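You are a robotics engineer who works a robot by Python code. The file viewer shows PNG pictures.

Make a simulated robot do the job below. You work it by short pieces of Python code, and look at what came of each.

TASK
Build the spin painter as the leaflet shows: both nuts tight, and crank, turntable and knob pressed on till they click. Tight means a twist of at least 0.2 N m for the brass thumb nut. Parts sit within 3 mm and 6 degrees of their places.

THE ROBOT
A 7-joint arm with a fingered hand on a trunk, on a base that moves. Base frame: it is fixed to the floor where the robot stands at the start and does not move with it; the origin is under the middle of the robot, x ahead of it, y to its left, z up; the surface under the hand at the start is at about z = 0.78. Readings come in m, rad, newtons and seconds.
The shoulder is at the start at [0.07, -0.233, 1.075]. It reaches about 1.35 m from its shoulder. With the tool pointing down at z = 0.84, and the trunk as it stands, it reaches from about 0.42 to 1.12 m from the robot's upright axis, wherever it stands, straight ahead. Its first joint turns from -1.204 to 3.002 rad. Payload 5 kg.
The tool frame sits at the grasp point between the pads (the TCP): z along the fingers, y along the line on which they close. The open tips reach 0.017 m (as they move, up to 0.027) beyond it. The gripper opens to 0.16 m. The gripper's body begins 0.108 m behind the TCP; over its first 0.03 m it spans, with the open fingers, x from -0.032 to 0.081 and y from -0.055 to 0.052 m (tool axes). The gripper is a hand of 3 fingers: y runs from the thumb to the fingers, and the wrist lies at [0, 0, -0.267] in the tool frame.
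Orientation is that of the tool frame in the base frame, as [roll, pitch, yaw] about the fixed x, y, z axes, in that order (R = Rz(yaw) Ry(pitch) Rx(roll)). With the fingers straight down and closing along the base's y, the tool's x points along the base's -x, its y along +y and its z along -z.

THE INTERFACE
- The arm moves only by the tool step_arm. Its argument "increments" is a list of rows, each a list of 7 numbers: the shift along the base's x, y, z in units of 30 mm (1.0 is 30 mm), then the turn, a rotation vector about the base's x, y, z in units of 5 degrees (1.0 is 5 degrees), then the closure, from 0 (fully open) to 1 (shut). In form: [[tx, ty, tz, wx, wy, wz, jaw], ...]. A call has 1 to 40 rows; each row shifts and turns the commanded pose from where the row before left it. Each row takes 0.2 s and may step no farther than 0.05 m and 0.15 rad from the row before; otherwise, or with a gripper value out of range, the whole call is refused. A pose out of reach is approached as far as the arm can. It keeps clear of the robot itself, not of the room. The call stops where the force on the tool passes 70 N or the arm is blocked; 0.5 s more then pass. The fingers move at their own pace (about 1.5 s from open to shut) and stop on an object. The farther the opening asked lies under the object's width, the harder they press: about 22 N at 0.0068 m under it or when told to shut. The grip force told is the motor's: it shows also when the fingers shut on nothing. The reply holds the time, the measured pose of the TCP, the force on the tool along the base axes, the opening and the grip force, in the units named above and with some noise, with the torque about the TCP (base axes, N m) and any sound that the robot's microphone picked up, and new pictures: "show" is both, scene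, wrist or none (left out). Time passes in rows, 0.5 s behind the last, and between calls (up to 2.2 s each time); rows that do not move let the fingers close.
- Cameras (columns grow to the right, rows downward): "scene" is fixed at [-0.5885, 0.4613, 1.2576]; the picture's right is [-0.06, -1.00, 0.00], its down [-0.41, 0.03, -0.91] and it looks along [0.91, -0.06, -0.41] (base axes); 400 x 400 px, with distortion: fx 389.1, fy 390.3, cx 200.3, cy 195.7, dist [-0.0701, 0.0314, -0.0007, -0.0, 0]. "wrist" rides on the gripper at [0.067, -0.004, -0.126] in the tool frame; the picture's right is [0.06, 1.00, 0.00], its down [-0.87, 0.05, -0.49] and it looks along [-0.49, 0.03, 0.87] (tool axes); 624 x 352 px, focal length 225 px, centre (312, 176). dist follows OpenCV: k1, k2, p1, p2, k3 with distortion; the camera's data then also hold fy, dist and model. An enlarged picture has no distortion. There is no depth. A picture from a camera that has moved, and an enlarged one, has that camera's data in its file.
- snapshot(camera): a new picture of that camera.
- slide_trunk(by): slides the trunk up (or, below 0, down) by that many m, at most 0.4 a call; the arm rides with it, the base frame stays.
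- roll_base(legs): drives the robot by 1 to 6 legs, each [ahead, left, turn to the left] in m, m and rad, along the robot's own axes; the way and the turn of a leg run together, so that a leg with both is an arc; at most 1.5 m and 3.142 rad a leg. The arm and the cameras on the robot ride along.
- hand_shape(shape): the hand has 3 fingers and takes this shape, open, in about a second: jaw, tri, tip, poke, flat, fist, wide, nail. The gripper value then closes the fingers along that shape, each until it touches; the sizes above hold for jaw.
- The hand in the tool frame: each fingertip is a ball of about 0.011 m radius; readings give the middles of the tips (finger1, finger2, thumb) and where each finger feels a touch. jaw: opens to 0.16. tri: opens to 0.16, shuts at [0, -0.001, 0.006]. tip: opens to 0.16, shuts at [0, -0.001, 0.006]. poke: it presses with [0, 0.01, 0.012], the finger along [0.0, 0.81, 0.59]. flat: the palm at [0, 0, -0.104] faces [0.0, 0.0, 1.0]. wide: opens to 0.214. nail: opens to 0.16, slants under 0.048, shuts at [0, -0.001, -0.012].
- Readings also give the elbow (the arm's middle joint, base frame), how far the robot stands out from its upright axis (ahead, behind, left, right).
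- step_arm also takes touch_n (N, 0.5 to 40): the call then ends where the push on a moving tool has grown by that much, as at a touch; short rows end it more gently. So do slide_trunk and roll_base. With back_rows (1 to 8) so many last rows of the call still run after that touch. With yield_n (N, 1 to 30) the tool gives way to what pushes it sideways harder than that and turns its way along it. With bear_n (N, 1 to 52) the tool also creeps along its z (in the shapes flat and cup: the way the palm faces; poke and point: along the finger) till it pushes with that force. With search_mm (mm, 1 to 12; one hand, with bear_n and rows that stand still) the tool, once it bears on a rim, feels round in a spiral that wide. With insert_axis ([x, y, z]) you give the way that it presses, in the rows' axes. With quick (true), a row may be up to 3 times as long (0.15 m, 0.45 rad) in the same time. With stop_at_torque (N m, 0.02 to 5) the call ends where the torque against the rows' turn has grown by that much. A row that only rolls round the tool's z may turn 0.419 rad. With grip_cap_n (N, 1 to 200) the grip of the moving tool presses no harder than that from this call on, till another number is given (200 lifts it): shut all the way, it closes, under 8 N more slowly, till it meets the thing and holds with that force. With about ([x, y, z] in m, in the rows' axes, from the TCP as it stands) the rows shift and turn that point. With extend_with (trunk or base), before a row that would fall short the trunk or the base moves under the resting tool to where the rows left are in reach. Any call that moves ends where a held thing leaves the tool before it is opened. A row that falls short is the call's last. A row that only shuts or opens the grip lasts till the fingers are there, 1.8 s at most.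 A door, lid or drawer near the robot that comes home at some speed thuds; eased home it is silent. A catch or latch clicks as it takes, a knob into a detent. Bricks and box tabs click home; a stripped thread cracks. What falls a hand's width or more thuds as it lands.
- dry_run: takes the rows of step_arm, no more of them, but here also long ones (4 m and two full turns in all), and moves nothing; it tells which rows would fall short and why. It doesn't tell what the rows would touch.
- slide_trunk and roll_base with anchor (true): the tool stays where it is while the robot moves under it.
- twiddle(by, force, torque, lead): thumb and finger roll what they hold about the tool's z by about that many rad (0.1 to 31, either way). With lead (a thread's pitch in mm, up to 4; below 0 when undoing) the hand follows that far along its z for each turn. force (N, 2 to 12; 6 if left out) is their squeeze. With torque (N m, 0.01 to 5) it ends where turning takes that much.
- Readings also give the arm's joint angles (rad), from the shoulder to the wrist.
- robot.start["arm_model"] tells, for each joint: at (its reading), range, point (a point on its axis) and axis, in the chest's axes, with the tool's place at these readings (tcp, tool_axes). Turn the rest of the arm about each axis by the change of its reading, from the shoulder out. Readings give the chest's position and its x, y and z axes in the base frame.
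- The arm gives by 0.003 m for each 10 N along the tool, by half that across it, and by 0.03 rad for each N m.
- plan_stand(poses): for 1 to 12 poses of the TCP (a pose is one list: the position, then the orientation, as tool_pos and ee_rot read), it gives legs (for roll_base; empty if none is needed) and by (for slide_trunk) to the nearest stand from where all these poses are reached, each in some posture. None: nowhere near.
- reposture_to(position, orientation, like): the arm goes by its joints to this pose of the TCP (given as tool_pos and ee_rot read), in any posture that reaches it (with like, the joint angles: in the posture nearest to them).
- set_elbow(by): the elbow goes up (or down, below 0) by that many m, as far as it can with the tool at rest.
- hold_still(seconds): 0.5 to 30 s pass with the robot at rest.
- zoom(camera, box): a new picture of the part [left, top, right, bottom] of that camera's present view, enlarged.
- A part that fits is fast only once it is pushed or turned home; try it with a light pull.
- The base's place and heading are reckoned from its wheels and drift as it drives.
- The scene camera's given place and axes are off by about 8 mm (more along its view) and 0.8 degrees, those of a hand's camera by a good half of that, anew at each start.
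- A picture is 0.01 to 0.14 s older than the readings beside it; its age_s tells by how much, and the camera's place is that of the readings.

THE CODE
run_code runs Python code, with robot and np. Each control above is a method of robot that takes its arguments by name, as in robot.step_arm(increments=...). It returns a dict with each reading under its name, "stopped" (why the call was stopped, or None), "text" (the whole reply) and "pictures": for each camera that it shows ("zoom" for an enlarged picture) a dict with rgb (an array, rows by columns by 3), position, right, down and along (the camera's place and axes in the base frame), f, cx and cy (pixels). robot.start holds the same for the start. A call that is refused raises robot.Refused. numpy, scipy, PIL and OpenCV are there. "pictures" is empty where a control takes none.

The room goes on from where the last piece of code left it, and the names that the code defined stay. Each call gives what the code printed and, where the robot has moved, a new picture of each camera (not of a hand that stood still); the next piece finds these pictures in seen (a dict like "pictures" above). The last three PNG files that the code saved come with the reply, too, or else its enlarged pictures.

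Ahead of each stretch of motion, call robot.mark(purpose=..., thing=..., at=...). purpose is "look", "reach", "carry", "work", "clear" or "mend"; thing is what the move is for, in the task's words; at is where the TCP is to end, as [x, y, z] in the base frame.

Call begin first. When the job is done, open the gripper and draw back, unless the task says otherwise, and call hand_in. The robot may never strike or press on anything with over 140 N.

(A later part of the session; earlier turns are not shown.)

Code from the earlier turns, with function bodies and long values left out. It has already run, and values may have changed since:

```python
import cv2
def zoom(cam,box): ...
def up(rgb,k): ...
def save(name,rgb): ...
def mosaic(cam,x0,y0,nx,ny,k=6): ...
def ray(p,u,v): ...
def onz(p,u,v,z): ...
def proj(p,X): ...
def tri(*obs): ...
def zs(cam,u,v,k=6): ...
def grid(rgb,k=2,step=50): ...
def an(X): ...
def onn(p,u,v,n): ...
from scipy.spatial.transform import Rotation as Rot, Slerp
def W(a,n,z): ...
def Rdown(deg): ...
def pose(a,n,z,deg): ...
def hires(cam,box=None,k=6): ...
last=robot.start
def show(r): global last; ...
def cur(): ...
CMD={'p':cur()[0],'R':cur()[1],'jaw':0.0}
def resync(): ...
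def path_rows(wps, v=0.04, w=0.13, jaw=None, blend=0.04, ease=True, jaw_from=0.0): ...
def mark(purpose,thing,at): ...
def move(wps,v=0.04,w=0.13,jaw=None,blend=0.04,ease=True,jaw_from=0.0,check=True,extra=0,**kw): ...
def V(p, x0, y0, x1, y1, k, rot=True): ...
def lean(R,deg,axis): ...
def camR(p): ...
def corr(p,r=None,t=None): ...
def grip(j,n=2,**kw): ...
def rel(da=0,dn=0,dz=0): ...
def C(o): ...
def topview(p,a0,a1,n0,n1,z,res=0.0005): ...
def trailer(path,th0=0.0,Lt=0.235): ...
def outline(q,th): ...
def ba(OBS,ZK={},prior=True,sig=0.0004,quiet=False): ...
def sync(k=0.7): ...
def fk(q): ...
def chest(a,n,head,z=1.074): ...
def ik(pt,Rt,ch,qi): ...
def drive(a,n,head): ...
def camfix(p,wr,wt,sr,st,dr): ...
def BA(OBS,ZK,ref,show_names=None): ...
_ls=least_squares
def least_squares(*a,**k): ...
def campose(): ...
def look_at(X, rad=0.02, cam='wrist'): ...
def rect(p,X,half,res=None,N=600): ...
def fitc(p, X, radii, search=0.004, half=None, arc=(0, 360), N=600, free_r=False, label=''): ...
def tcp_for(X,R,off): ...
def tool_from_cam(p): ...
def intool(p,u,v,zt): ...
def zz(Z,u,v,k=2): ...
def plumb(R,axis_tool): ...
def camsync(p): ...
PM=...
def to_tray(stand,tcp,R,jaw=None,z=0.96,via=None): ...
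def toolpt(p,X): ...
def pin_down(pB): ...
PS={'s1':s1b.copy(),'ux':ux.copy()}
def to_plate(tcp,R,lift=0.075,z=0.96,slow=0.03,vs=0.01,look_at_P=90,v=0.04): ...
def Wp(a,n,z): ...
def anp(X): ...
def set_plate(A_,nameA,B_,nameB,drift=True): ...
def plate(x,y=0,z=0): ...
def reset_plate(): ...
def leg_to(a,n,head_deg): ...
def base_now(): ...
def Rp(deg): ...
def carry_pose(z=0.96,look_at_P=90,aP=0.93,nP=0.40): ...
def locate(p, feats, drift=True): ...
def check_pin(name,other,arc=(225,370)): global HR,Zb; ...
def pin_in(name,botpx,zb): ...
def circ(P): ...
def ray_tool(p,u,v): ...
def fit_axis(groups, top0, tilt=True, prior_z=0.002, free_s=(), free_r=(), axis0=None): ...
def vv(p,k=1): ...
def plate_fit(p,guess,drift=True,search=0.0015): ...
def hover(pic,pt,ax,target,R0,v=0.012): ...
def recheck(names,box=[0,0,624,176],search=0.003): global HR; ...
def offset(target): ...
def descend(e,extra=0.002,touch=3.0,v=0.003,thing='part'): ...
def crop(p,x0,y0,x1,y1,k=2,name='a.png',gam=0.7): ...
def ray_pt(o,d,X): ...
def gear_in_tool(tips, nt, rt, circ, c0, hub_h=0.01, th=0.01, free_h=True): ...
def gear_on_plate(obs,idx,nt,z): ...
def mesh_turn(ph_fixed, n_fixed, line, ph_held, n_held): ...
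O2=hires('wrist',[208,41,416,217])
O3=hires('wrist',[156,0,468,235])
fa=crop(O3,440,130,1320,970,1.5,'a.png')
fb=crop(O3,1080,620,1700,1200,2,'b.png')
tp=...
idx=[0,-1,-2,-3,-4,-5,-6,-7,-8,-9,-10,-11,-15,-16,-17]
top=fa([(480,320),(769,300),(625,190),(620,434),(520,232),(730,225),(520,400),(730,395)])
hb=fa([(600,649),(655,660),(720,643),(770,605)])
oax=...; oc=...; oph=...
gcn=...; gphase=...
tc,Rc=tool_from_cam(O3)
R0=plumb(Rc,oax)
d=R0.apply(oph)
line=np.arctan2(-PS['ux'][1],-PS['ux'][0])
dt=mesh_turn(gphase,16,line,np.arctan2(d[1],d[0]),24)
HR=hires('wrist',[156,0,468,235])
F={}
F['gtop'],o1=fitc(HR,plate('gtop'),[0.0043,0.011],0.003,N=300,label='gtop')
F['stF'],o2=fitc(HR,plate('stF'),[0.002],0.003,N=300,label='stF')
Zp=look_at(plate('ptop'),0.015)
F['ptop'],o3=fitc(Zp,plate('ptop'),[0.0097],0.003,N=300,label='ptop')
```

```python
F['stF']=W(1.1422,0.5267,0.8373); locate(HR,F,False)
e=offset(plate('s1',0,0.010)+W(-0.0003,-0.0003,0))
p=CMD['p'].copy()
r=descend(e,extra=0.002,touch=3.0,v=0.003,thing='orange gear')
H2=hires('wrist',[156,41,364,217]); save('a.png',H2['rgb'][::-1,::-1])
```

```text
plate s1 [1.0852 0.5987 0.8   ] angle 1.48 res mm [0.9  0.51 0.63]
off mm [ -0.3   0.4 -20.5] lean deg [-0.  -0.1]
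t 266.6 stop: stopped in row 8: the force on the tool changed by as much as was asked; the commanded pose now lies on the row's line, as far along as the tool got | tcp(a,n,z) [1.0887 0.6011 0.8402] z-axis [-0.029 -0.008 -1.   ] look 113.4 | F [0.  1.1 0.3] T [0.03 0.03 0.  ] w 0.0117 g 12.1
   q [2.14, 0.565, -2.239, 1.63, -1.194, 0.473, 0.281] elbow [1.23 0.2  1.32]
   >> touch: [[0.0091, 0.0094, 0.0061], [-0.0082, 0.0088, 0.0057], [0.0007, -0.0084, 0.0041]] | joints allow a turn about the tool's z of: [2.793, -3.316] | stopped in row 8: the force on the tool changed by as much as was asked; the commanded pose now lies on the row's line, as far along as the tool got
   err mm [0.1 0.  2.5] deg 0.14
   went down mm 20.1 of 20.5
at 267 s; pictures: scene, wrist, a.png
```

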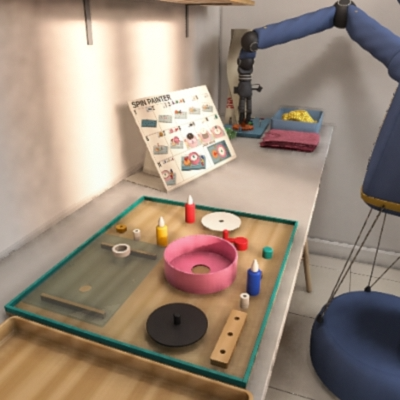

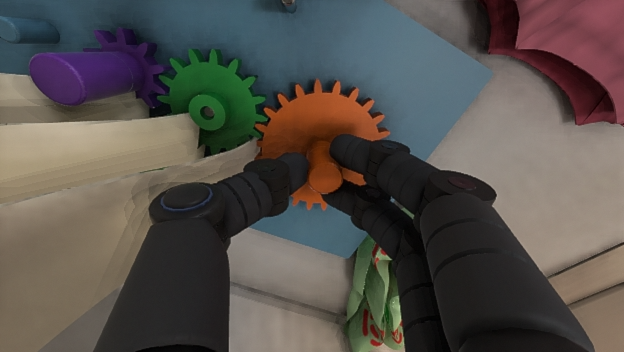

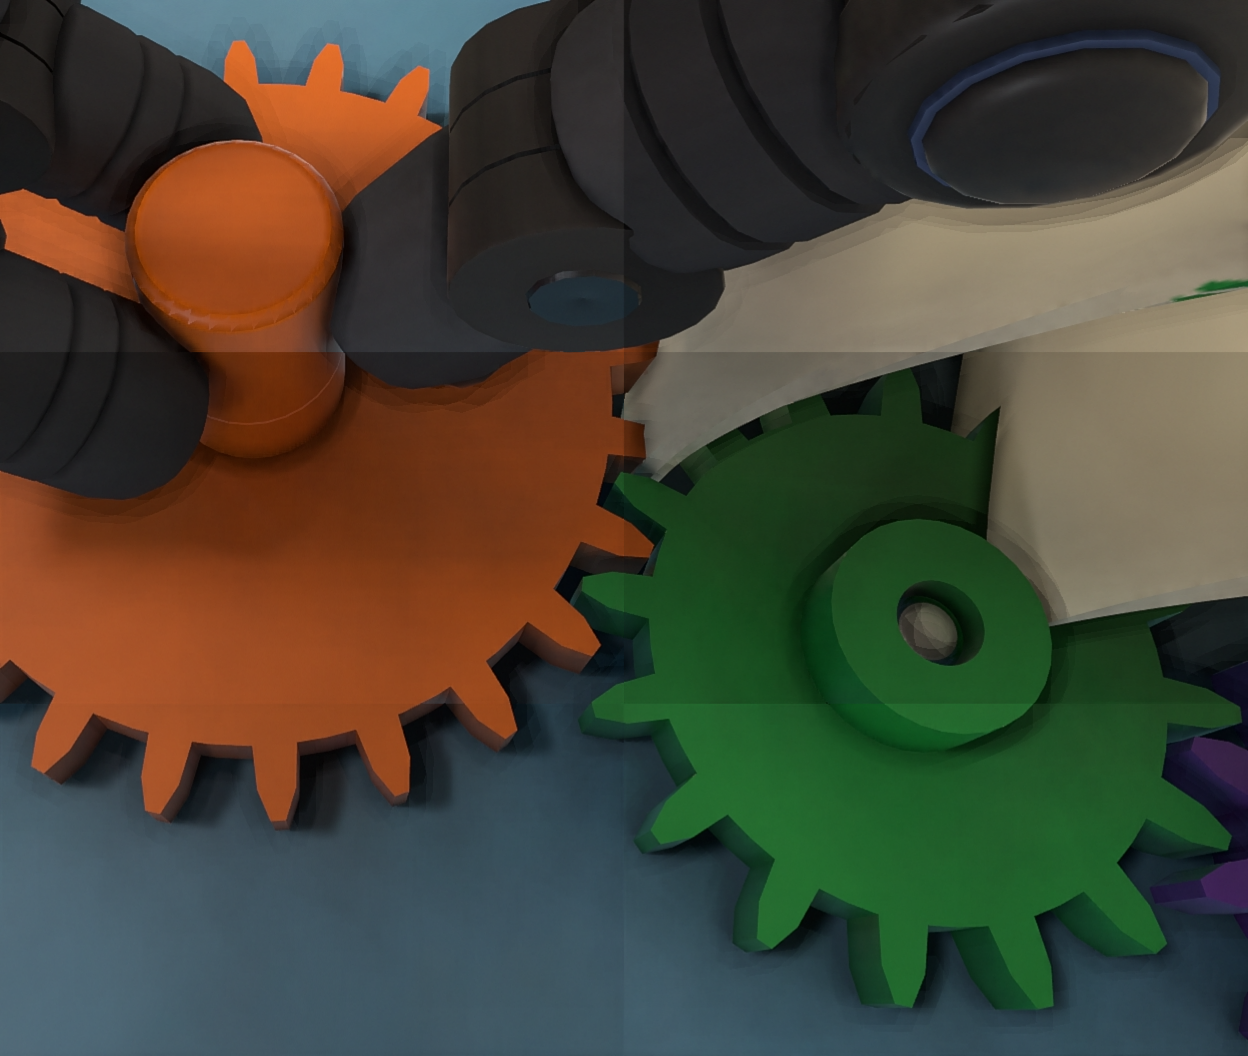

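```python
resync(); mark('clear','orange gear',rel(0,0,0.05))
grip(0.82,1)
SB=Wp(-0.0225,0.600,0.811); Rs=Rp(95)
sync(); cp,cR=carry_pose(0.96,90)
r=move([(rel(0,0,0.045),None),(cp,cR)],blend=0.05,v=0.04)
mark('reach','spacer',SB)
drive(0.24,-0.18,105)
tg=SB+np.array([0,0,0.038]); p=CMD['p'].copy(); mid=np.r_[p[:2]+(tg[:2]-p[:2])*0.93,0.915]
r=move([(mid,Rs),(tg,Rs)],blend=0.06,extra=1)
S1=hires('wrist',[208,41,468,217]); save('a.png',cv2.resize(S1['rgb'][::-1,::-1],None,fx=0.8,fy=0.8,interpolation=cv2.INTER_AREA))
```

```text
t 268.2 stop: None | tcp(a,n,z) [1.0893 0.6011 0.8397] z-axis [-0.03  -0.008 -1.   ] look 113.1 | F [-0.6 -0.5 -0.9] T [ 0.   -0.01 -0.01] w 0.0299 g 0.1
   q [2.138, 0.567, -2.238, 1.628, -1.194, 0.473, 0.286] elbow [1.23 0.2  1.32]
   >> mean force: [-0.03, 0.56, 0.04] | joints allow a turn about the tool's z of: [2.793, -3.316]
t 270.7 stop: None | tcp(a,n,z) [0.9514 0.3688 0.9602] z-axis [-0.001  0.001 -1.   ] look 87.7 | F [0.1 0.2 0.5] T [ 0.01  0.03 -0.03] w 0.0298 g 0.1
   q [2.433, 0.705, -2.063, 2.248, -1.258, 0.555, 1.206] elbow [1.26 0.07 1.4 ]
   >> joints allow a turn about the tool's z of: [1.745, -4.189]
   err mm [ 0.2 -1.1  0.2] deg 0.12
t 273.4 stop: None | tcp(a,n,z) [0.2934 0.4095 0.9598] z-axis [-0.     0.002 -1.   ] look 118.1 | F [-0.4 -0.8  0.8] T [0.03 0.   0.  ] w 0.0298 g 0.0
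   q [2.433, 0.705, -2.061, 2.25, -1.258, 0.553, 1.21] elbow [0.71 0.31 1.4 ]
   base [ 0.2369 -0.1882] 103.1
t 276.2 stop: None | tcp(a,n,z) [0.0051 0.6062 0.8494] z-axis [ 0.004 -0.003 -1.   ] look 92.7 | F [-0.8  0.8 -0.2] T [-0.02  0.02 -0.04] w 0.0298 g 0.1
   q [2.073, 0.159, -2.089, 1.504, -1.178, 0.518, 1.499] elbow [0.39 0.43 1.32]
   >> joints allow a turn about the tool's z of: [1.571, -4.712]
   err mm [-0.8 -1.1  0.4] deg 0.27
at 276 s; pictures: scene, wrist, a.png
```

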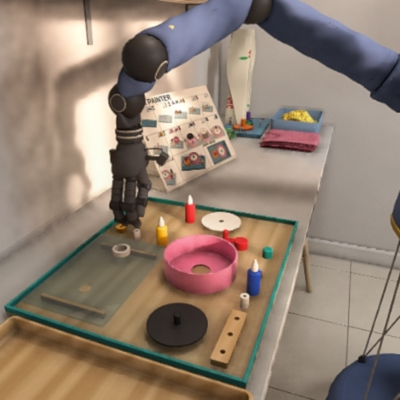

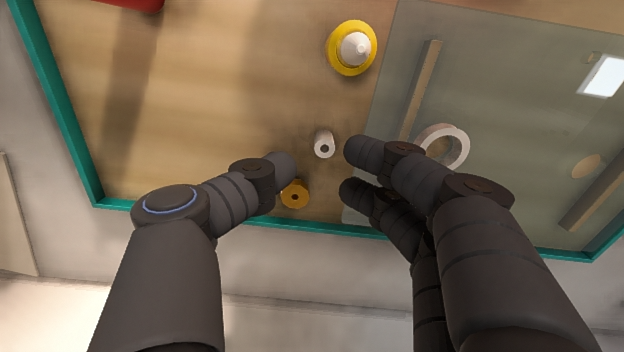

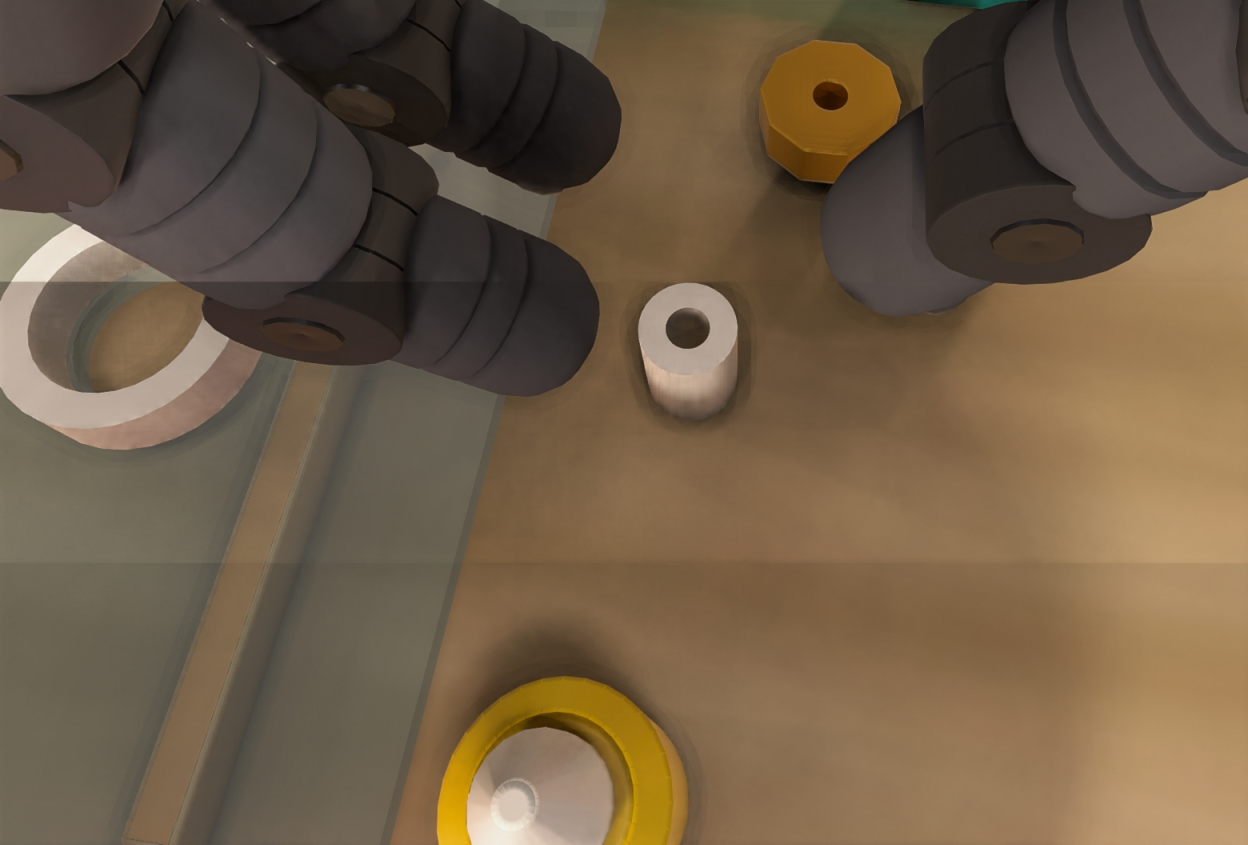

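```python
SF=hires('wrist',[104,0,624,293])
def circ(obs,z,r=None):
    P=np.array([onz(*C(o),z) for o in obs])
    s=_ls(lambda x:np.hypot(P[:,0]-x[0],P[:,1]-x[1])-(x[2] if r is None else r)+0*x[2],[P[:,0].mean(),P[:,1].mean()+1e-4,0.011],x_scale=0.001); return np.r_[s.x[:2],z],(s.x[2] if r is None else r)
f=vv(S1,0.8)
top=f([(639,330),(738,326),(690,283),(686,375),(655,294),(724,296),(653,362),(722,361)]); bot=f([(690,419),(662,408),(720,408),(651,391),(734,387)])
for z in (0.808,0.810,0.812): c,rr=circ(top,z); print(an(c),rr,circ(f([(666,328),(710,328),(688,308),(688,349)]),z)[1])
for z in (0.786,0.788): c,rr=circ(bot,z); print(an(c),rr)
print('cover edge',[an(onz(*C(o),0.806)) for o in f([(600,0),(545,220),(490,420),(385,835)])])
print('nut',an(onz(*C(f([(830,95)])[0]),0.80)),[an(onz(*C(o),0.80)) for o in f([(817,41),(857,43),(888,68),(900,104),(838,153),(806,150),(770,126),(761,91),(781,57)])])
im=topview(corr(SF),-0.33,0.15,0.45,0.72,0.806,0.0004); save('a.png',im)
```

```text
[0.0001 0.6077 0.808 ] 0.008144883791837398 0.0036169725529036746
[0.0002 0.6069 0.81  ] 0.00804621473062562 0.0035731556862951324
[0.0004 0.606  0.812 ] 0.007947545669413754 0.0035293388196855242
[-0.      0.6071  0.786 ] 0.007838708668142527
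[0.0002 0.6064 0.788 ] 0.007754914776963001
cover edge [array([-0.0269,  0.6756,  0.806 ]), array([-0.0278,  0.6258,  0.806 ]), array([-0.0293,  0.5893,  0.806 ]), array([-0.0303,  0.5321,  0.806 ])]
nut [0.0202 0.6623 0.8   ] [array([0.0166, 0.6751, 0.8   ]), array([0.0247, 0.6756, 0.8   ]), array([0.0311, 0.6701, 0.8   ]), array([0.0338, 0.6617, 0.8   ]), array([0.0226, 0.6492, 0.8   ]), array([0.0166, 0.6492, 0.8   ]), array([0.0093, 0.6538, 0.8   ]), array([0.0067, 0.6617, 0.8   ]), array([0.0098, 0.6703, 0.8   ])]
at 276 s; pictures: a.png
```

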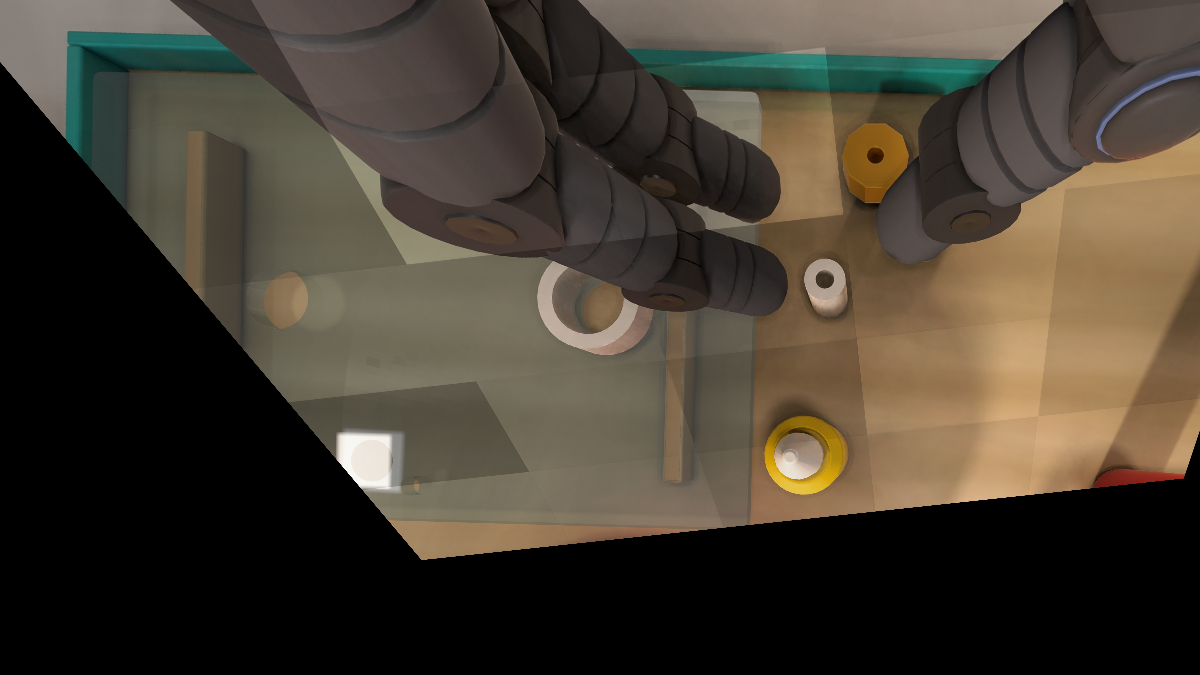

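```python
def at_x(o,x):
    oo,d=ray_tool(*o); return oo+d*(x-oo[0])/d[0]
f=vv(O2)
for x in (0.024,0.026,0.028): print('f1 distal joint',x,at_x(f([(153,425)])[0],x).round(4))
for x in (-0.006,-0.004,-0.002): print('f2 distal joint',x,at_x(f([(246,142)])[0],x).round(4))
for x in (0.011,0.013,0.015): print('thumb distal joint',x,at_x(f([(900,299)])[0],x).round(4))
f=vv(O3,0.66)
for x in (0.026,0.028): print('f1 middle joint',x,at_x(f([(35,207)])[0],x).round(4))
for x in (0.013,0.015): print('thumb middle joint',x,at_x(f([(1115,150)])[0],x).round(4))
print(last['fingertips'])
save('a.png',up(zs('scene',135,200,5)['rgb'],2))
```

```text
f1 distal joint 0.024 [ 0.024   0.0393 -0.0054]
f1 distal joint 0.026 [ 0.026   0.0372 -0.0107]
f1 distal joint 0.028 [ 0.028   0.0352 -0.0159]
f2 distal joint -0.006 [-0.006   0.0359 -0.0084]
f2 distal joint -0.004 [-0.004   0.0347 -0.0114]
f2 distal joint -0.002 [-0.002   0.0336 -0.0145]
thumb distal joint 0.011 [ 0.011  -0.0289 -0.0145]
thumb distal joint 0.013 [ 0.013  -0.0281 -0.0183]
thumb distal joint 0.015 [ 0.015  -0.0274 -0.022 ]
f1 middle joint 0.026 [ 0.026   0.0541 -0.0464]
f1 middle joint 0.028 [ 0.028   0.0513 -0.0499]
thumb middle joint 0.013 [ 0.013  -0.0549 -0.0482]
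thumb middle joint 0.015 [ 0.015  -0.0532 -0.0509]
[[0.0145, 0.0256, 0.0065], [-0.0154, 0.0248, 0.0055], [-0.0006, -0.0263, 0.0041]]
at 276 s; pictures: a.png
```

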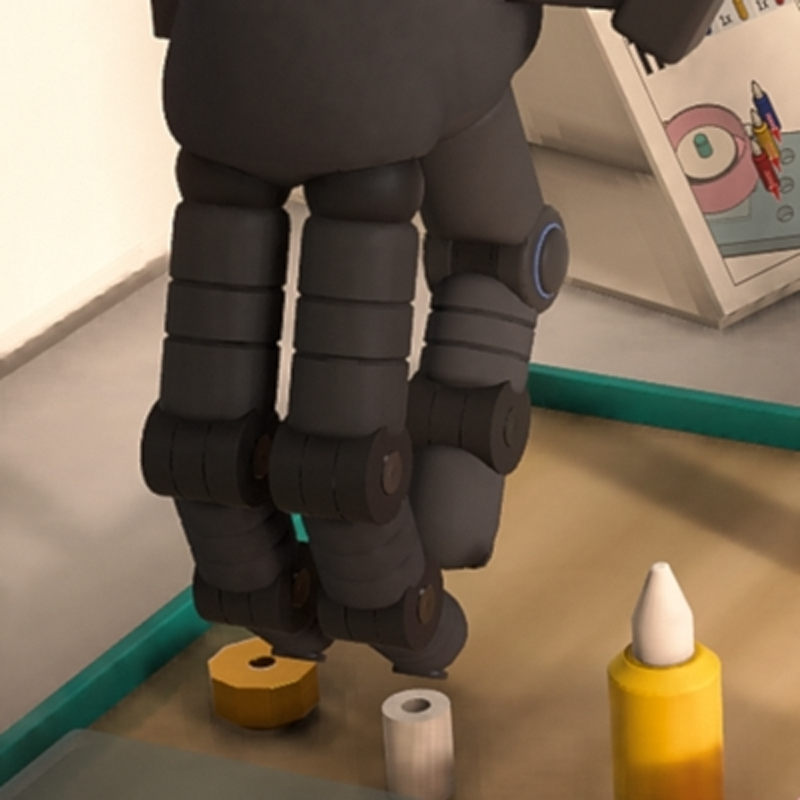

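```python
CMD['p'],CMD['R']=tool_from_cam(S1)
Rs=Rdown(89); stop_=W(0.0002,0.6067,0.8105)
tg=tcp_for(stop_,Rs,[0,0.0038,0.0008]); mark('reach','spacer',tg)
r=move([(tg+[0,0,0.021],Rs)],v=0.012,jaw=0.915,extra=2)
S2=hires('wrist',[260,100,364,217]); 
X,o=fitc(S2,stop_,[0.008,0.0036],0.003,N=400,label='spacer'); save('a.png',o); print(toolpt(S2,X).round(4), last['fingertips'])
```

```text
t 277.9 stop: None | tcp(a,n,z) [0.0037 0.6039 0.833 ] z-axis [-0.003  0.005 -1.   ] look 89.3 | F [-0.  -0.1  0.6] T [-0.01 -0.    0.  ] w 0.0134 g 0.1
   q [2.047, 0.164, -2.077, 1.515, -1.176, 0.482, 1.569] elbow [0.39 0.44 1.31]
   >> mean force: [-0.07, 0.0, -0.06] | joints allow a turn about the tool's z of: [1.396, -4.887]
   err mm [-0.3 -2.7  0.7] deg 0.43
  fit spacer [-0.0007  0.6045  0.8105] off mm [-0.9 -2.2] score 0.75 r x1.000
[0.0009 0.0041 0.0212] [[0.0145, 0.0168, 0.0056], [-0.0153, 0.0172, 0.0061], [0.0007, -0.0188, 0.0048]]
at 278 s; pictures: scene, wrist, a.png
```

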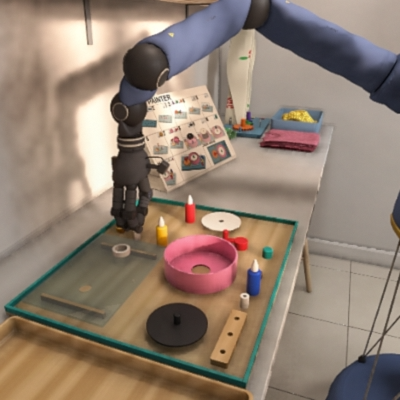

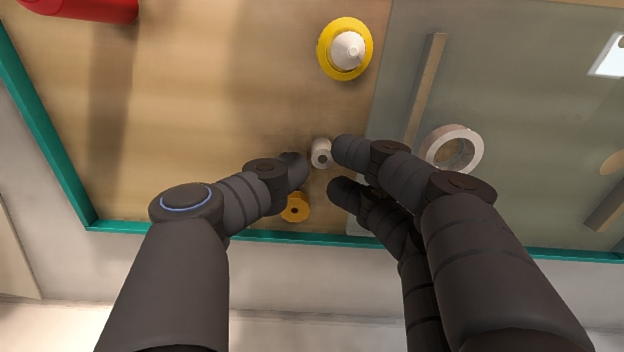

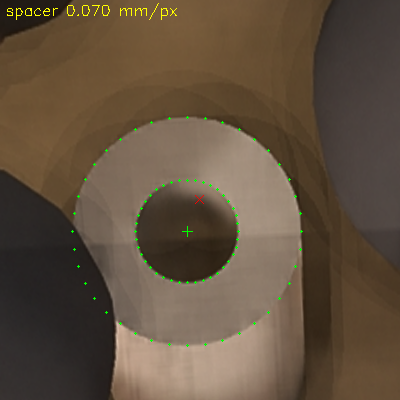

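```python
CMD['p'],CMD['R']=tool_from_cam(S2)
tg=tcp_for(X,CMD['R'],[-0.0003,0.0036,0.0003])
r=move([(tg,None)],v=0.005,touch_n=2.5,ease=False)
grip(1.0,2,grip_cap_n=7)
S3=hires('wrist',[260,100,364,217]); save('a.png',up(S3['rgb'][::-1,::-1],1.5)); print(last['fingertips'])
```

```text
t 279.8 stop: stopped in row 5: the force on the tool changed by as much as was asked; the commanded pose now lies on the row's line, as far along as the tool got | tcp(a,n,z) [0.0019 0.6041 0.8125] z-axis [-0.005  0.005 -1.   ] look 89.3 | F [0.8 0.1 0.6] T [ 0.02 -0.02  0.  ] w 0.0141 g 0.0
   q [2.021, 0.164, -2.077, 1.518, -1.166, 0.456, 1.576] elbow [0.39 0.44 1.3 ]
   >> touch: [[0.0153, 0.0315, 0.0072], [-0.0149, 0.0311, 0.0075], -] | joints allow a turn about the tool's z of: [1.396, -4.887] | stopped in row 5: the force on the tool changed by as much as was asked; the commanded pose now lies on the row's line, as far along as the tool got
   err mm [-1.  -0.1  1.7] deg 0.22
t 281.8 stop: None | tcp(a,n,z) [0.0009 0.6035 0.8118] z-axis [-0.003  0.005 -1.   ] look 89.3 | F [ 0.3 -0.3  0.3] T [-0.   -0.01 -0.02] w 0.0021 g 5.0
   q [2.021, 0.166, -2.077, 1.52, -1.166, 0.456, 1.576] elbow [0.39 0.45 1.3 ]
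   >> mean force: [0.07, -0.02, 0.45] | touch: [[0.0059, 0.0088, 0.0069], [-0.0085, 0.0079, 0.0053], [-0.0023, -0.0023, 0.0054]] | joints allow a turn about the tool's z of: [1.396, -4.887]
[[0.0149, 0.009, 0.0063], [-0.0149, 0.0129, 0.0063], [0.0002, -0.012, 0.0038]]
at 282 s; pictures: scene, wrist, a.png
```

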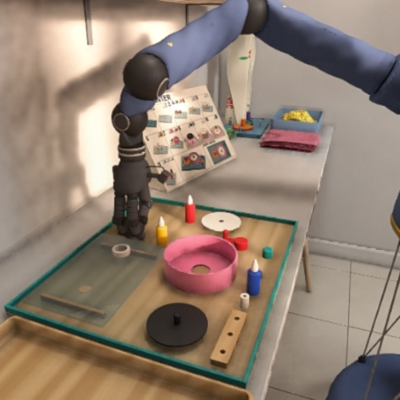

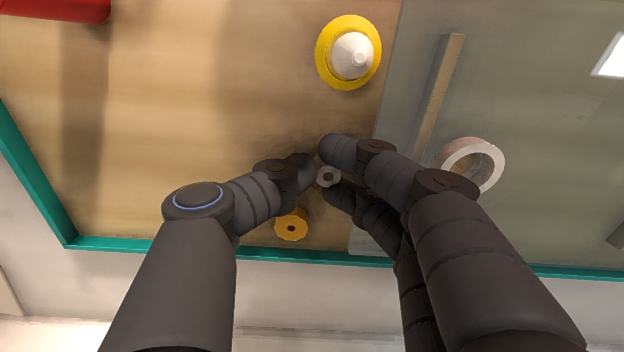

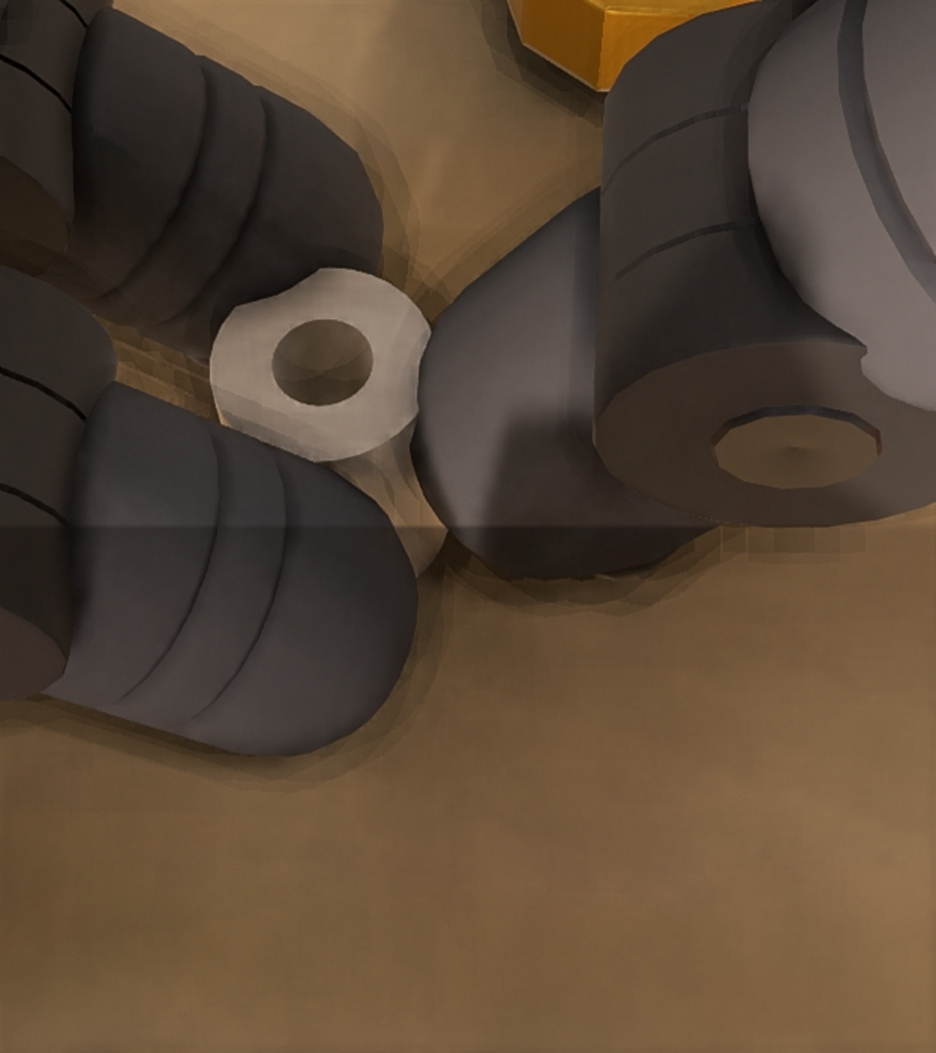

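```python
resync(); mark('carry','spacer',plate('stB'))
r=move([(rel(0,0,0.02),None)],v=0.006,ease=False,check=False)
S4=hires('wrist',[260,100,364,217]); fa=crop(S4,60,110,400,450,3.5,'a.png'); print(last['fingertips'])
save('b.png',up(zs('scene',135,222,6)['rgb'],2))
```

```text
t 282.9 stop: None | tcp(a,n,z) [0.0035 0.604  0.8308] z-axis [-0.003  0.005 -1.   ] look 89.3 | F [-0.4 -0.3 -0.8] T [-0.03 -0.    0.  ] w 0.0021 g 5.0
   q [2.04, 0.166, -2.066, 1.513, -1.187, 0.475, 1.566] elbow [0.39 0.44 1.31]
   >> touch: [[0.0057, 0.008, 0.0061], [-0.0077, 0.0087, 0.0063], [-0.0018, -0.0022, 0.0049]] | joints allow a turn about the tool's z of: [1.396, -4.887]
   err mm [ 2.6  0.5 -1. ] deg 0.0
[[0.0149, 0.009, 0.0063], [-0.0149, 0.0129, 0.0063], [0.0002, -0.012, 0.0038]]
at 283 s; pictures: scene, wrist, a.png, b.png
```

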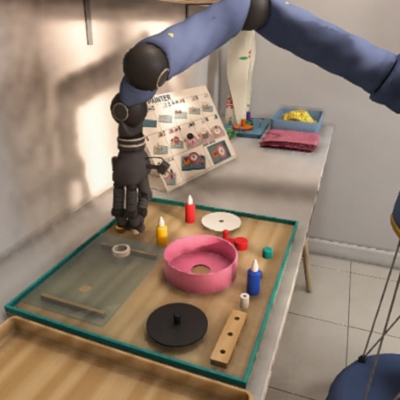

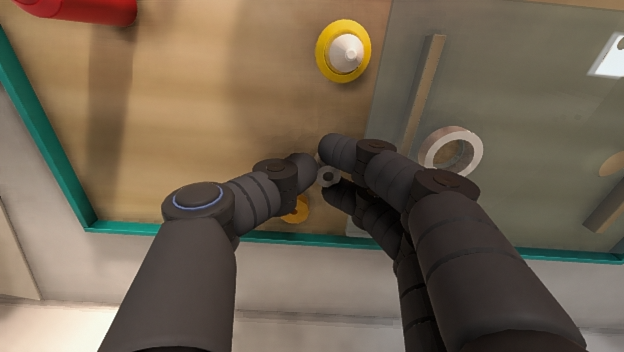

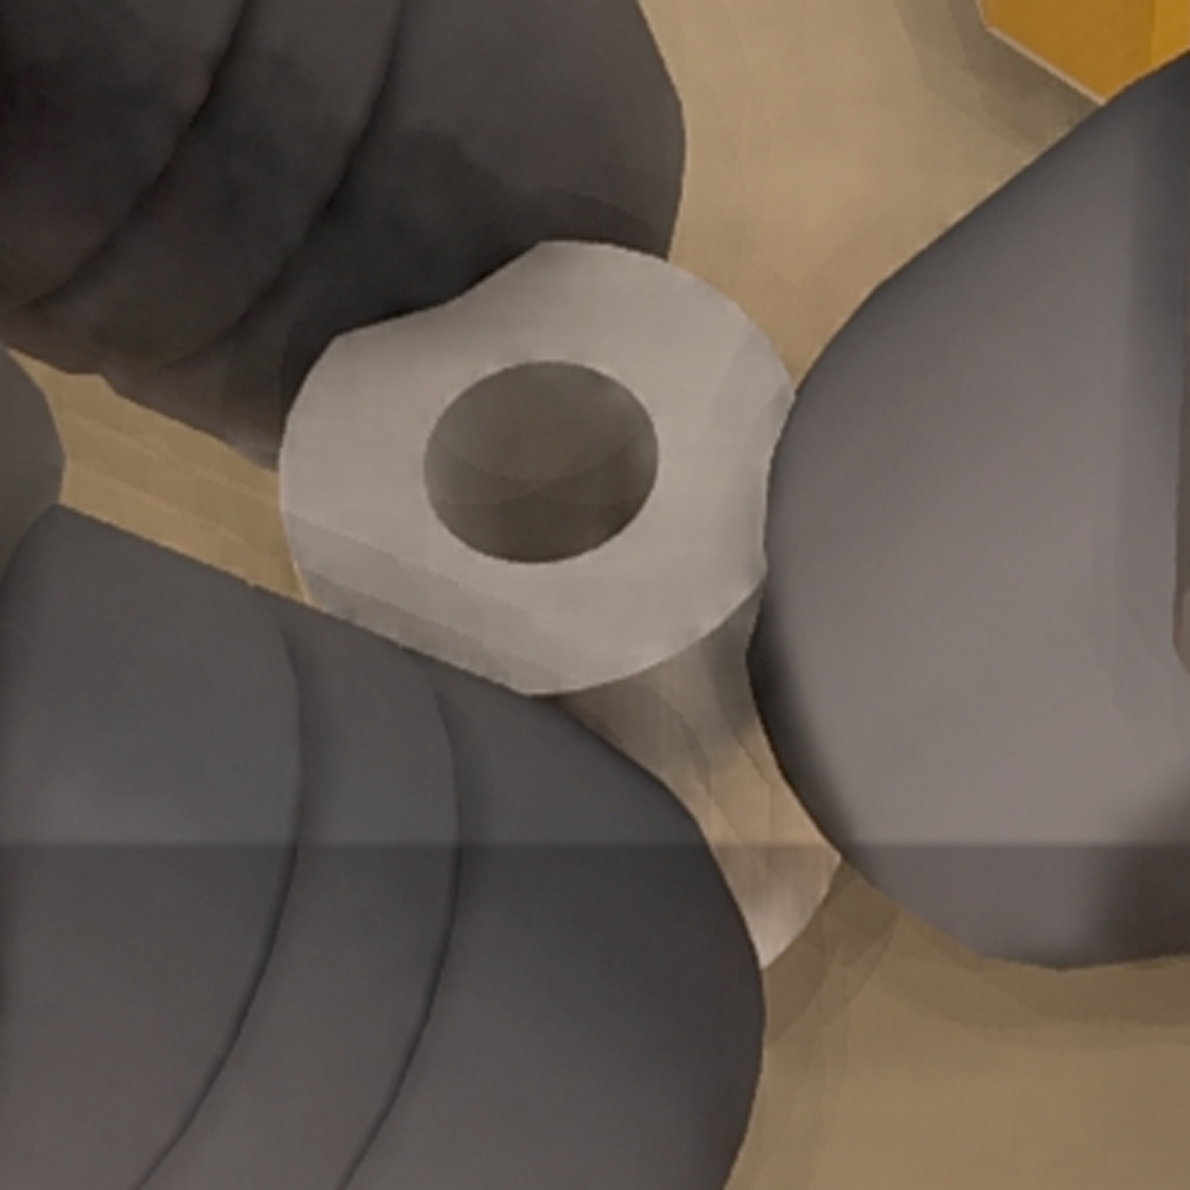

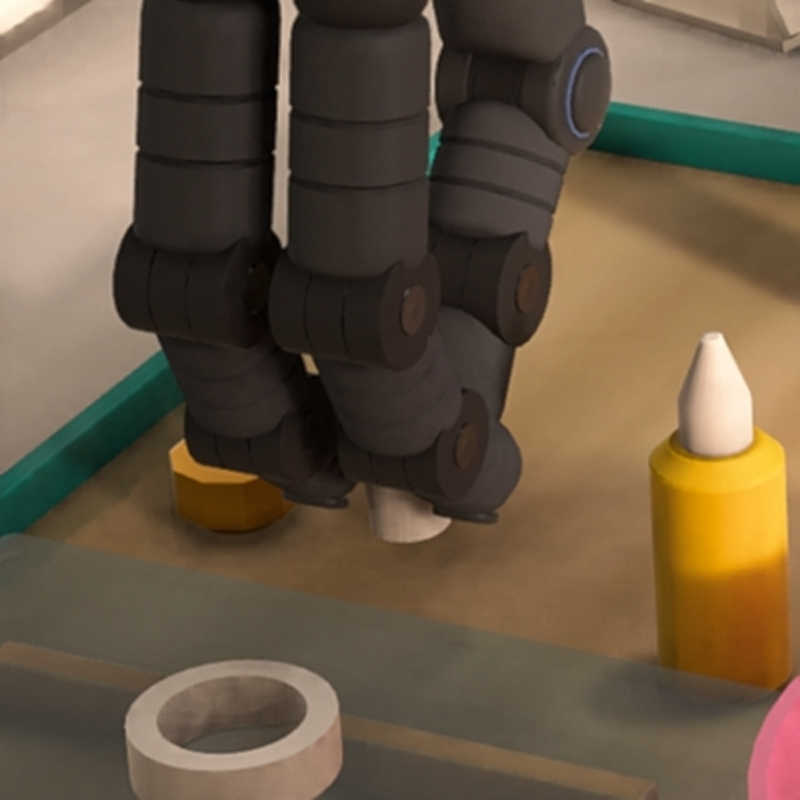

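```python
top=fa([(281,480),(292,410),(330,340),(560,241),(660,258),(740,310),(790,385),(755,590),(700,637),(620,677),(545,694),(305,595)])
hole=fa([(424,468),(658,455),(550,360),(532,563),(460,392),(630,390),(455,535),(620,532)]); bot=fa([(838,865),(810,920),(770,962)])
st,sax,SS,RR=fit_axis([(0.008,0,top),(0.0036,0,hole),(0.008,0.0222,bot)],np.array([0,0.006,0.001]),prior_z=0.002,free_r=(1,))
print('bottom',(st+sax*0.0222).round(4))
st2,sax2,_,_=fit_axis([(0.008,0,top),(0.0036,0,hole)],np.array([0,0.006,0.001]),prior_z=0.002,free_r=(1,))
```

```text
top mm [-1.   7.2  0.1] +- [0.2 0.1 0.4] tilt deg [ 1.9 -3.8] +- [0.5 0.4] rms 0.64 s [ 0.   0.  22.2] r [8.  3.6 8. ]
bottom [-0.0003  0.0057  0.0222]
  top mm [-1.5  7.3  0.9] +- [0.4 0.1 0.7] tilt deg [ 0.8 -3.4] +- [0.9 0.9] rms 0.61 s [0 0] r [8.  3.6]
at 283 s; pictures: none, as the robot has not moved
```

```python
reset_plate(); sb=st+sax*0.0222
Rb=plumb(Rp(20),sax); tg=tcp_for(plate('stB',0,0.018),Rb,sb)
mark('carry','spacer',plate('stB',0,-0.015))
r=to_plate(tg,Rb,lift=0.075,slow=0,look_at_P=70)
B1=hires('wrist',[104,0,520,235]); save('a.png',cv2.resize(B1['rgb'][::-1,::-1],None,fx=0.55,fy=0.55,interpolation=cv2.INTER_AREA))
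```

```text
t 285.8 stop: None | tcp(a,n,z) [0.2951 0.4084 0.9608] z-axis [-0.005 -0.003 -1.   ] look 98.0 | F [ 0.3 -0.3 -0.4] T [-0.01  0.07  0.02] w 0.001 g 4.3
   q [2.442, 0.705, -2.072, 2.251, -1.248, 0.559, 1.562] elbow [0.71 0.3  1.41]
   >> touch: [[0.007, 0.0078, 0.0057], [-0.0078, 0.0076, 0.0062], [-0.0021, -0.0024, 0.0042]] | joints allow a turn about the tool's z of: [1.396, -4.538]
   err mm [1.1 0.2 0.8] deg 0.34
t 288.6 stop: None | tcp(a,n,z) [0.9521 0.3654 0.9613] z-axis [-0.001 -0.005 -1.   ] look 66.8 | F [ 0.5 -0.1  0.5] T [-0.03 -0.01  0.01] w 0.0011 g 4.5
   q [2.442, 0.7, -2.072, 2.248, -1.251, 0.564, 1.562] elbow [1.25 0.06 1.41]
   >> touch: [[0.0059, 0.0079, 0.0062], [-0.0083, 0.0089, 0.0066], [-0.003, -0.0017, 0.0047]]
   base [ 0.5945 -0.1193] 72.1
t 292.1 stop: None | tcp(a,n,z) [1.1409 0.6658 0.8757] z-axis [ 0.012  0.074 -0.997] look 17.9 | F [ 0.   0.4 -0.2] T [ 0.    0.   -0.01] w 0.0006 g 4.8
   q [2.128, 0.522, -2.234, 1.438, -1.211, 0.464, 1.812] elbow [1.21 0.22 1.32]
   >> touch: [[0.006, 0.0073, 0.006], [-0.0089, 0.0078, 0.0052], [-0.0022, -0.0017, 0.0044]] | joints allow a turn about the tool's z of: [1.222, -4.887]
   err mm [-0.  -1.8 -1.6] deg 0.23
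at 292 s; pictures: scene, wrist, a.png
```

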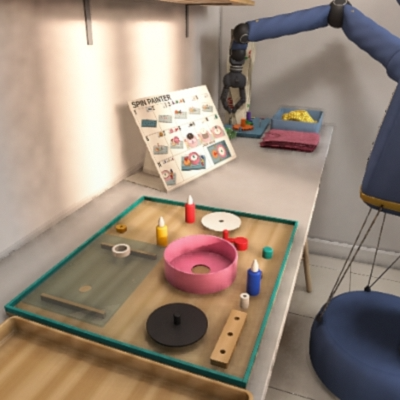

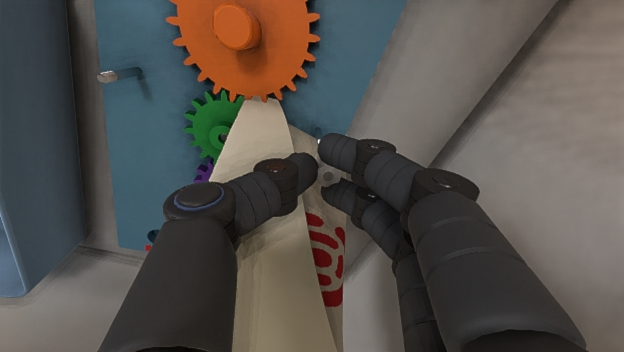

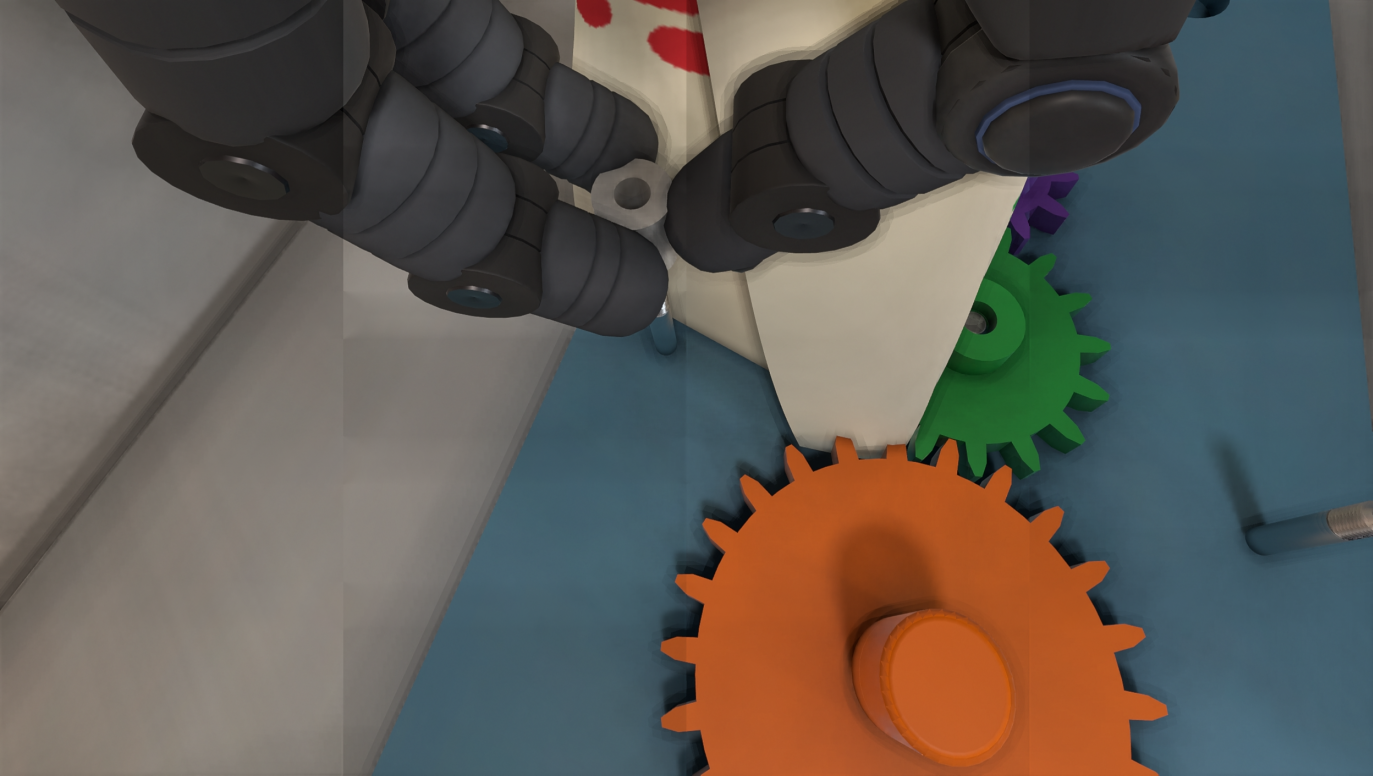

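```python
PM.update(otop=(0,0,0.046),og=(0,0,0.010))
f=vv(B1,0.55); F={}
F['otop'],o1=fitc(B1,onz(*C(f([(949,686)])[0]),plate('otop')[2]),[0.0097],0.0015,N=300,label='otop')
Zs=hires('wrist',[60,47,164,105.66]); F['stF'],o2=fitc(Zs,onz(corr(Zs),(101-60)*6,(77-47)*6,plate('stF')[2]),[0.002],0.003,N=300,label='stF')
F['gtop'],o3=fitc(B1,onz(*C(f([(981,320)])[0]),plate('gtop')[2]),[0.0043,0.011],0.002,N=300,arc=(130,330),label='gtop')
F['og'],oph_=gear_on_plate(f([(662,721),(661,648),(677,579),(705,521),(743,476),(788,446),(842,437),(953,440),(1008,467),(1061,509),(1108,566),(1144,635),(1167,710)]),[0,-1,-2,-3,-4,-5,-6,-8,-9,-10,-11,-12,-13],24,plate('og')[2])
save('a.png',np.hstack([o1,o2,o3])); locate(B1,F)
fa=crop(B1,1050,270,1350,670,3,'b.png')
h,w=B1['rgb'].shape[:2]
for X in (plate('stB'),plate('stB',0,-0.0375)): u,v=proj(corr(B1),X)[0]; print(((w-1-u-1050+.5)*3-.5).round(0),((h-1-v-270+.5)*3-.5).round(0))
```

```text
fit otop [1.0863 0.5948 0.8465] off mm [ 0.5 -0.2] score 0.59 r x1.000
  fit stF [1.143  0.5228 0.8375] off mm [ 1.1 -0.3] score 0.77 r x1.000
  fit gtop [1.1653 0.5974 0.8215] off mm [0.5 0.8] score 0.75 r x1.000
  centre [1.0861 0.5953 0.8105] r 0.0511 phase(base) 95.7 res mm [0.32 0.29 0.04 0.2  0.38 0.34 1.57 0.26 0.29 0.25 0.15 0.23 0.21]
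  plate s1 [1.0862 0.5948 0.7995] angle 1.68 res mm [0.3  0.21 0.29 0.28]
444.0 782.0
509.0 1086.0
at 292 s; pictures: a.png, b.png
```

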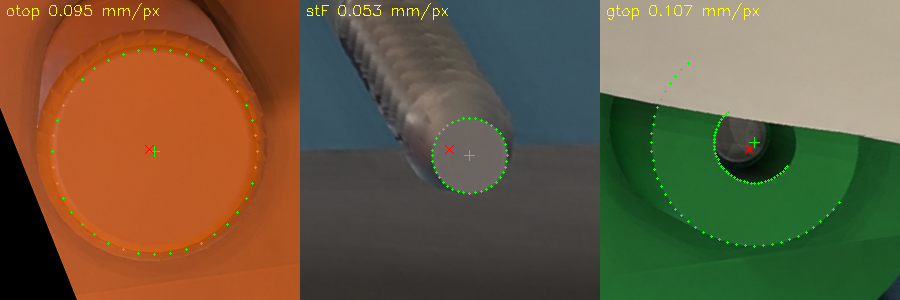

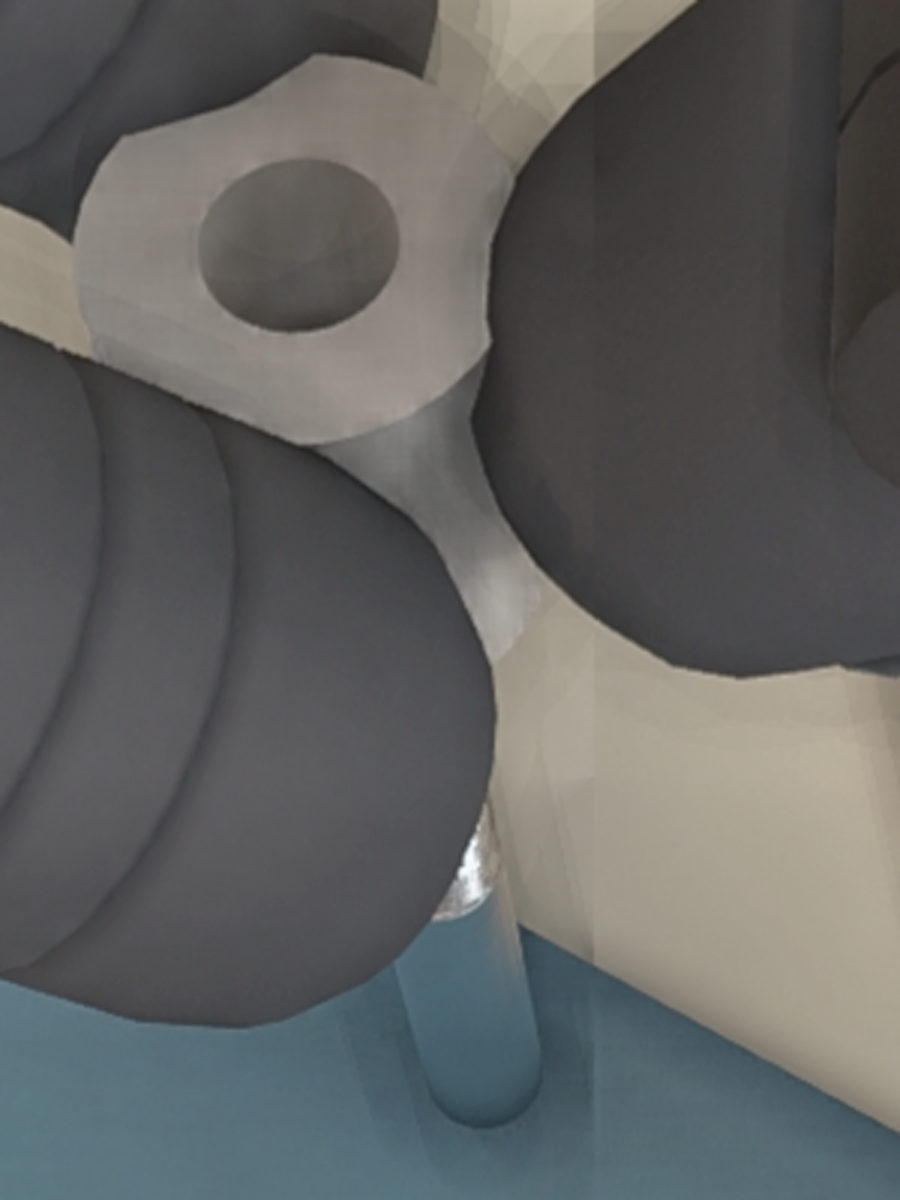

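```python
ft,rr=circ(fa([(428,1080),(450,1115),(484,1128),(520,1115),(541,1070)]),plate('s1')[2]-0.0005); print(an(ft),rr,an(plate('stB')))
st,sax,SS,RR=fit_axis([(0.008,0,fa([(74,260),(88,185),(122,137),(320,55),(410,72),(470,112),(512,175),(487,352),(430,405),(370,432),(310,444),(92,350)])),(0.0036,0,fa([(198,250),(400,240),(303,157),(295,332),(228,186),(374,183),(226,309),(368,307)])),(0.008,0.0222,fa([(543,590),(522,632),(497,662)]))],np.array([0,0.006,0.0005]),prior_z=0.001)
sb=st+sax*0.0222
dS=(ft-plate('stB'))*[1,1,0]
r=hover(B1,sb,sax,plate('stB',0,0.003)+dS,Rb,v=0.008)
HR=hires('wrist',[208,0,416,235]); F={}
F['otop'],o1=fitc(HR,plate('otop'),[0.0097],0.003,N=300,label='otop')
F['gtop'],o3=fitc(HR,plate('gtop'),[0.0043,0.011],0.003,N=300,arc=(130,330),label='gtop')
save('a.png',np.hstack([o1,o3])); fa=crop(HR,426,270,726,670,3,'b.png')
```

```text
[1.1392 0.6718 0.799 ] 0.0028935475478507316 [1.139  0.6704 0.8365]
  top mm [-0.7  7.2 -0.1] +- [0.2 0.1 0.4] tilt deg [ 1.5 -2.5] +- [0.5 0.4] rms 0.52 s [ 0.   0.  22.2] r [8.  3.6 8. ]
t 293.3 stop: None | tcp(a,n,z) [1.1393 0.6655 0.8625] z-axis [ 0.014  0.051 -0.999] look 17.7 | F [-0.6  0.5 -0.1] T [-0.04 -0.02  0.04] w 0.0006 g 4.7
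   q [2.108, 0.51, -2.238, 1.426, -1.218, 0.468, 1.806] elbow [1.21 0.22 1.31]
   >> touch: [[0.006, 0.0065, 0.0072], [-0.0083, 0.0084, 0.0056], [-0.0018, -0.002, 0.0048]] | joints allow a turn about the tool's z of: [1.222, -4.887]
   err mm [-1.4  0.7  1.2] deg 0.12
  fit otop [1.0867 0.5949 0.8455] off mm [0.5 0.1] score 0.58 r x1.000
  fit gtop [1.1662 0.5974 0.8205] off mm [0.1 0.3] score 0.55 r x1.000
at 293 s; pictures: scene, wrist, a.png, b.png
```

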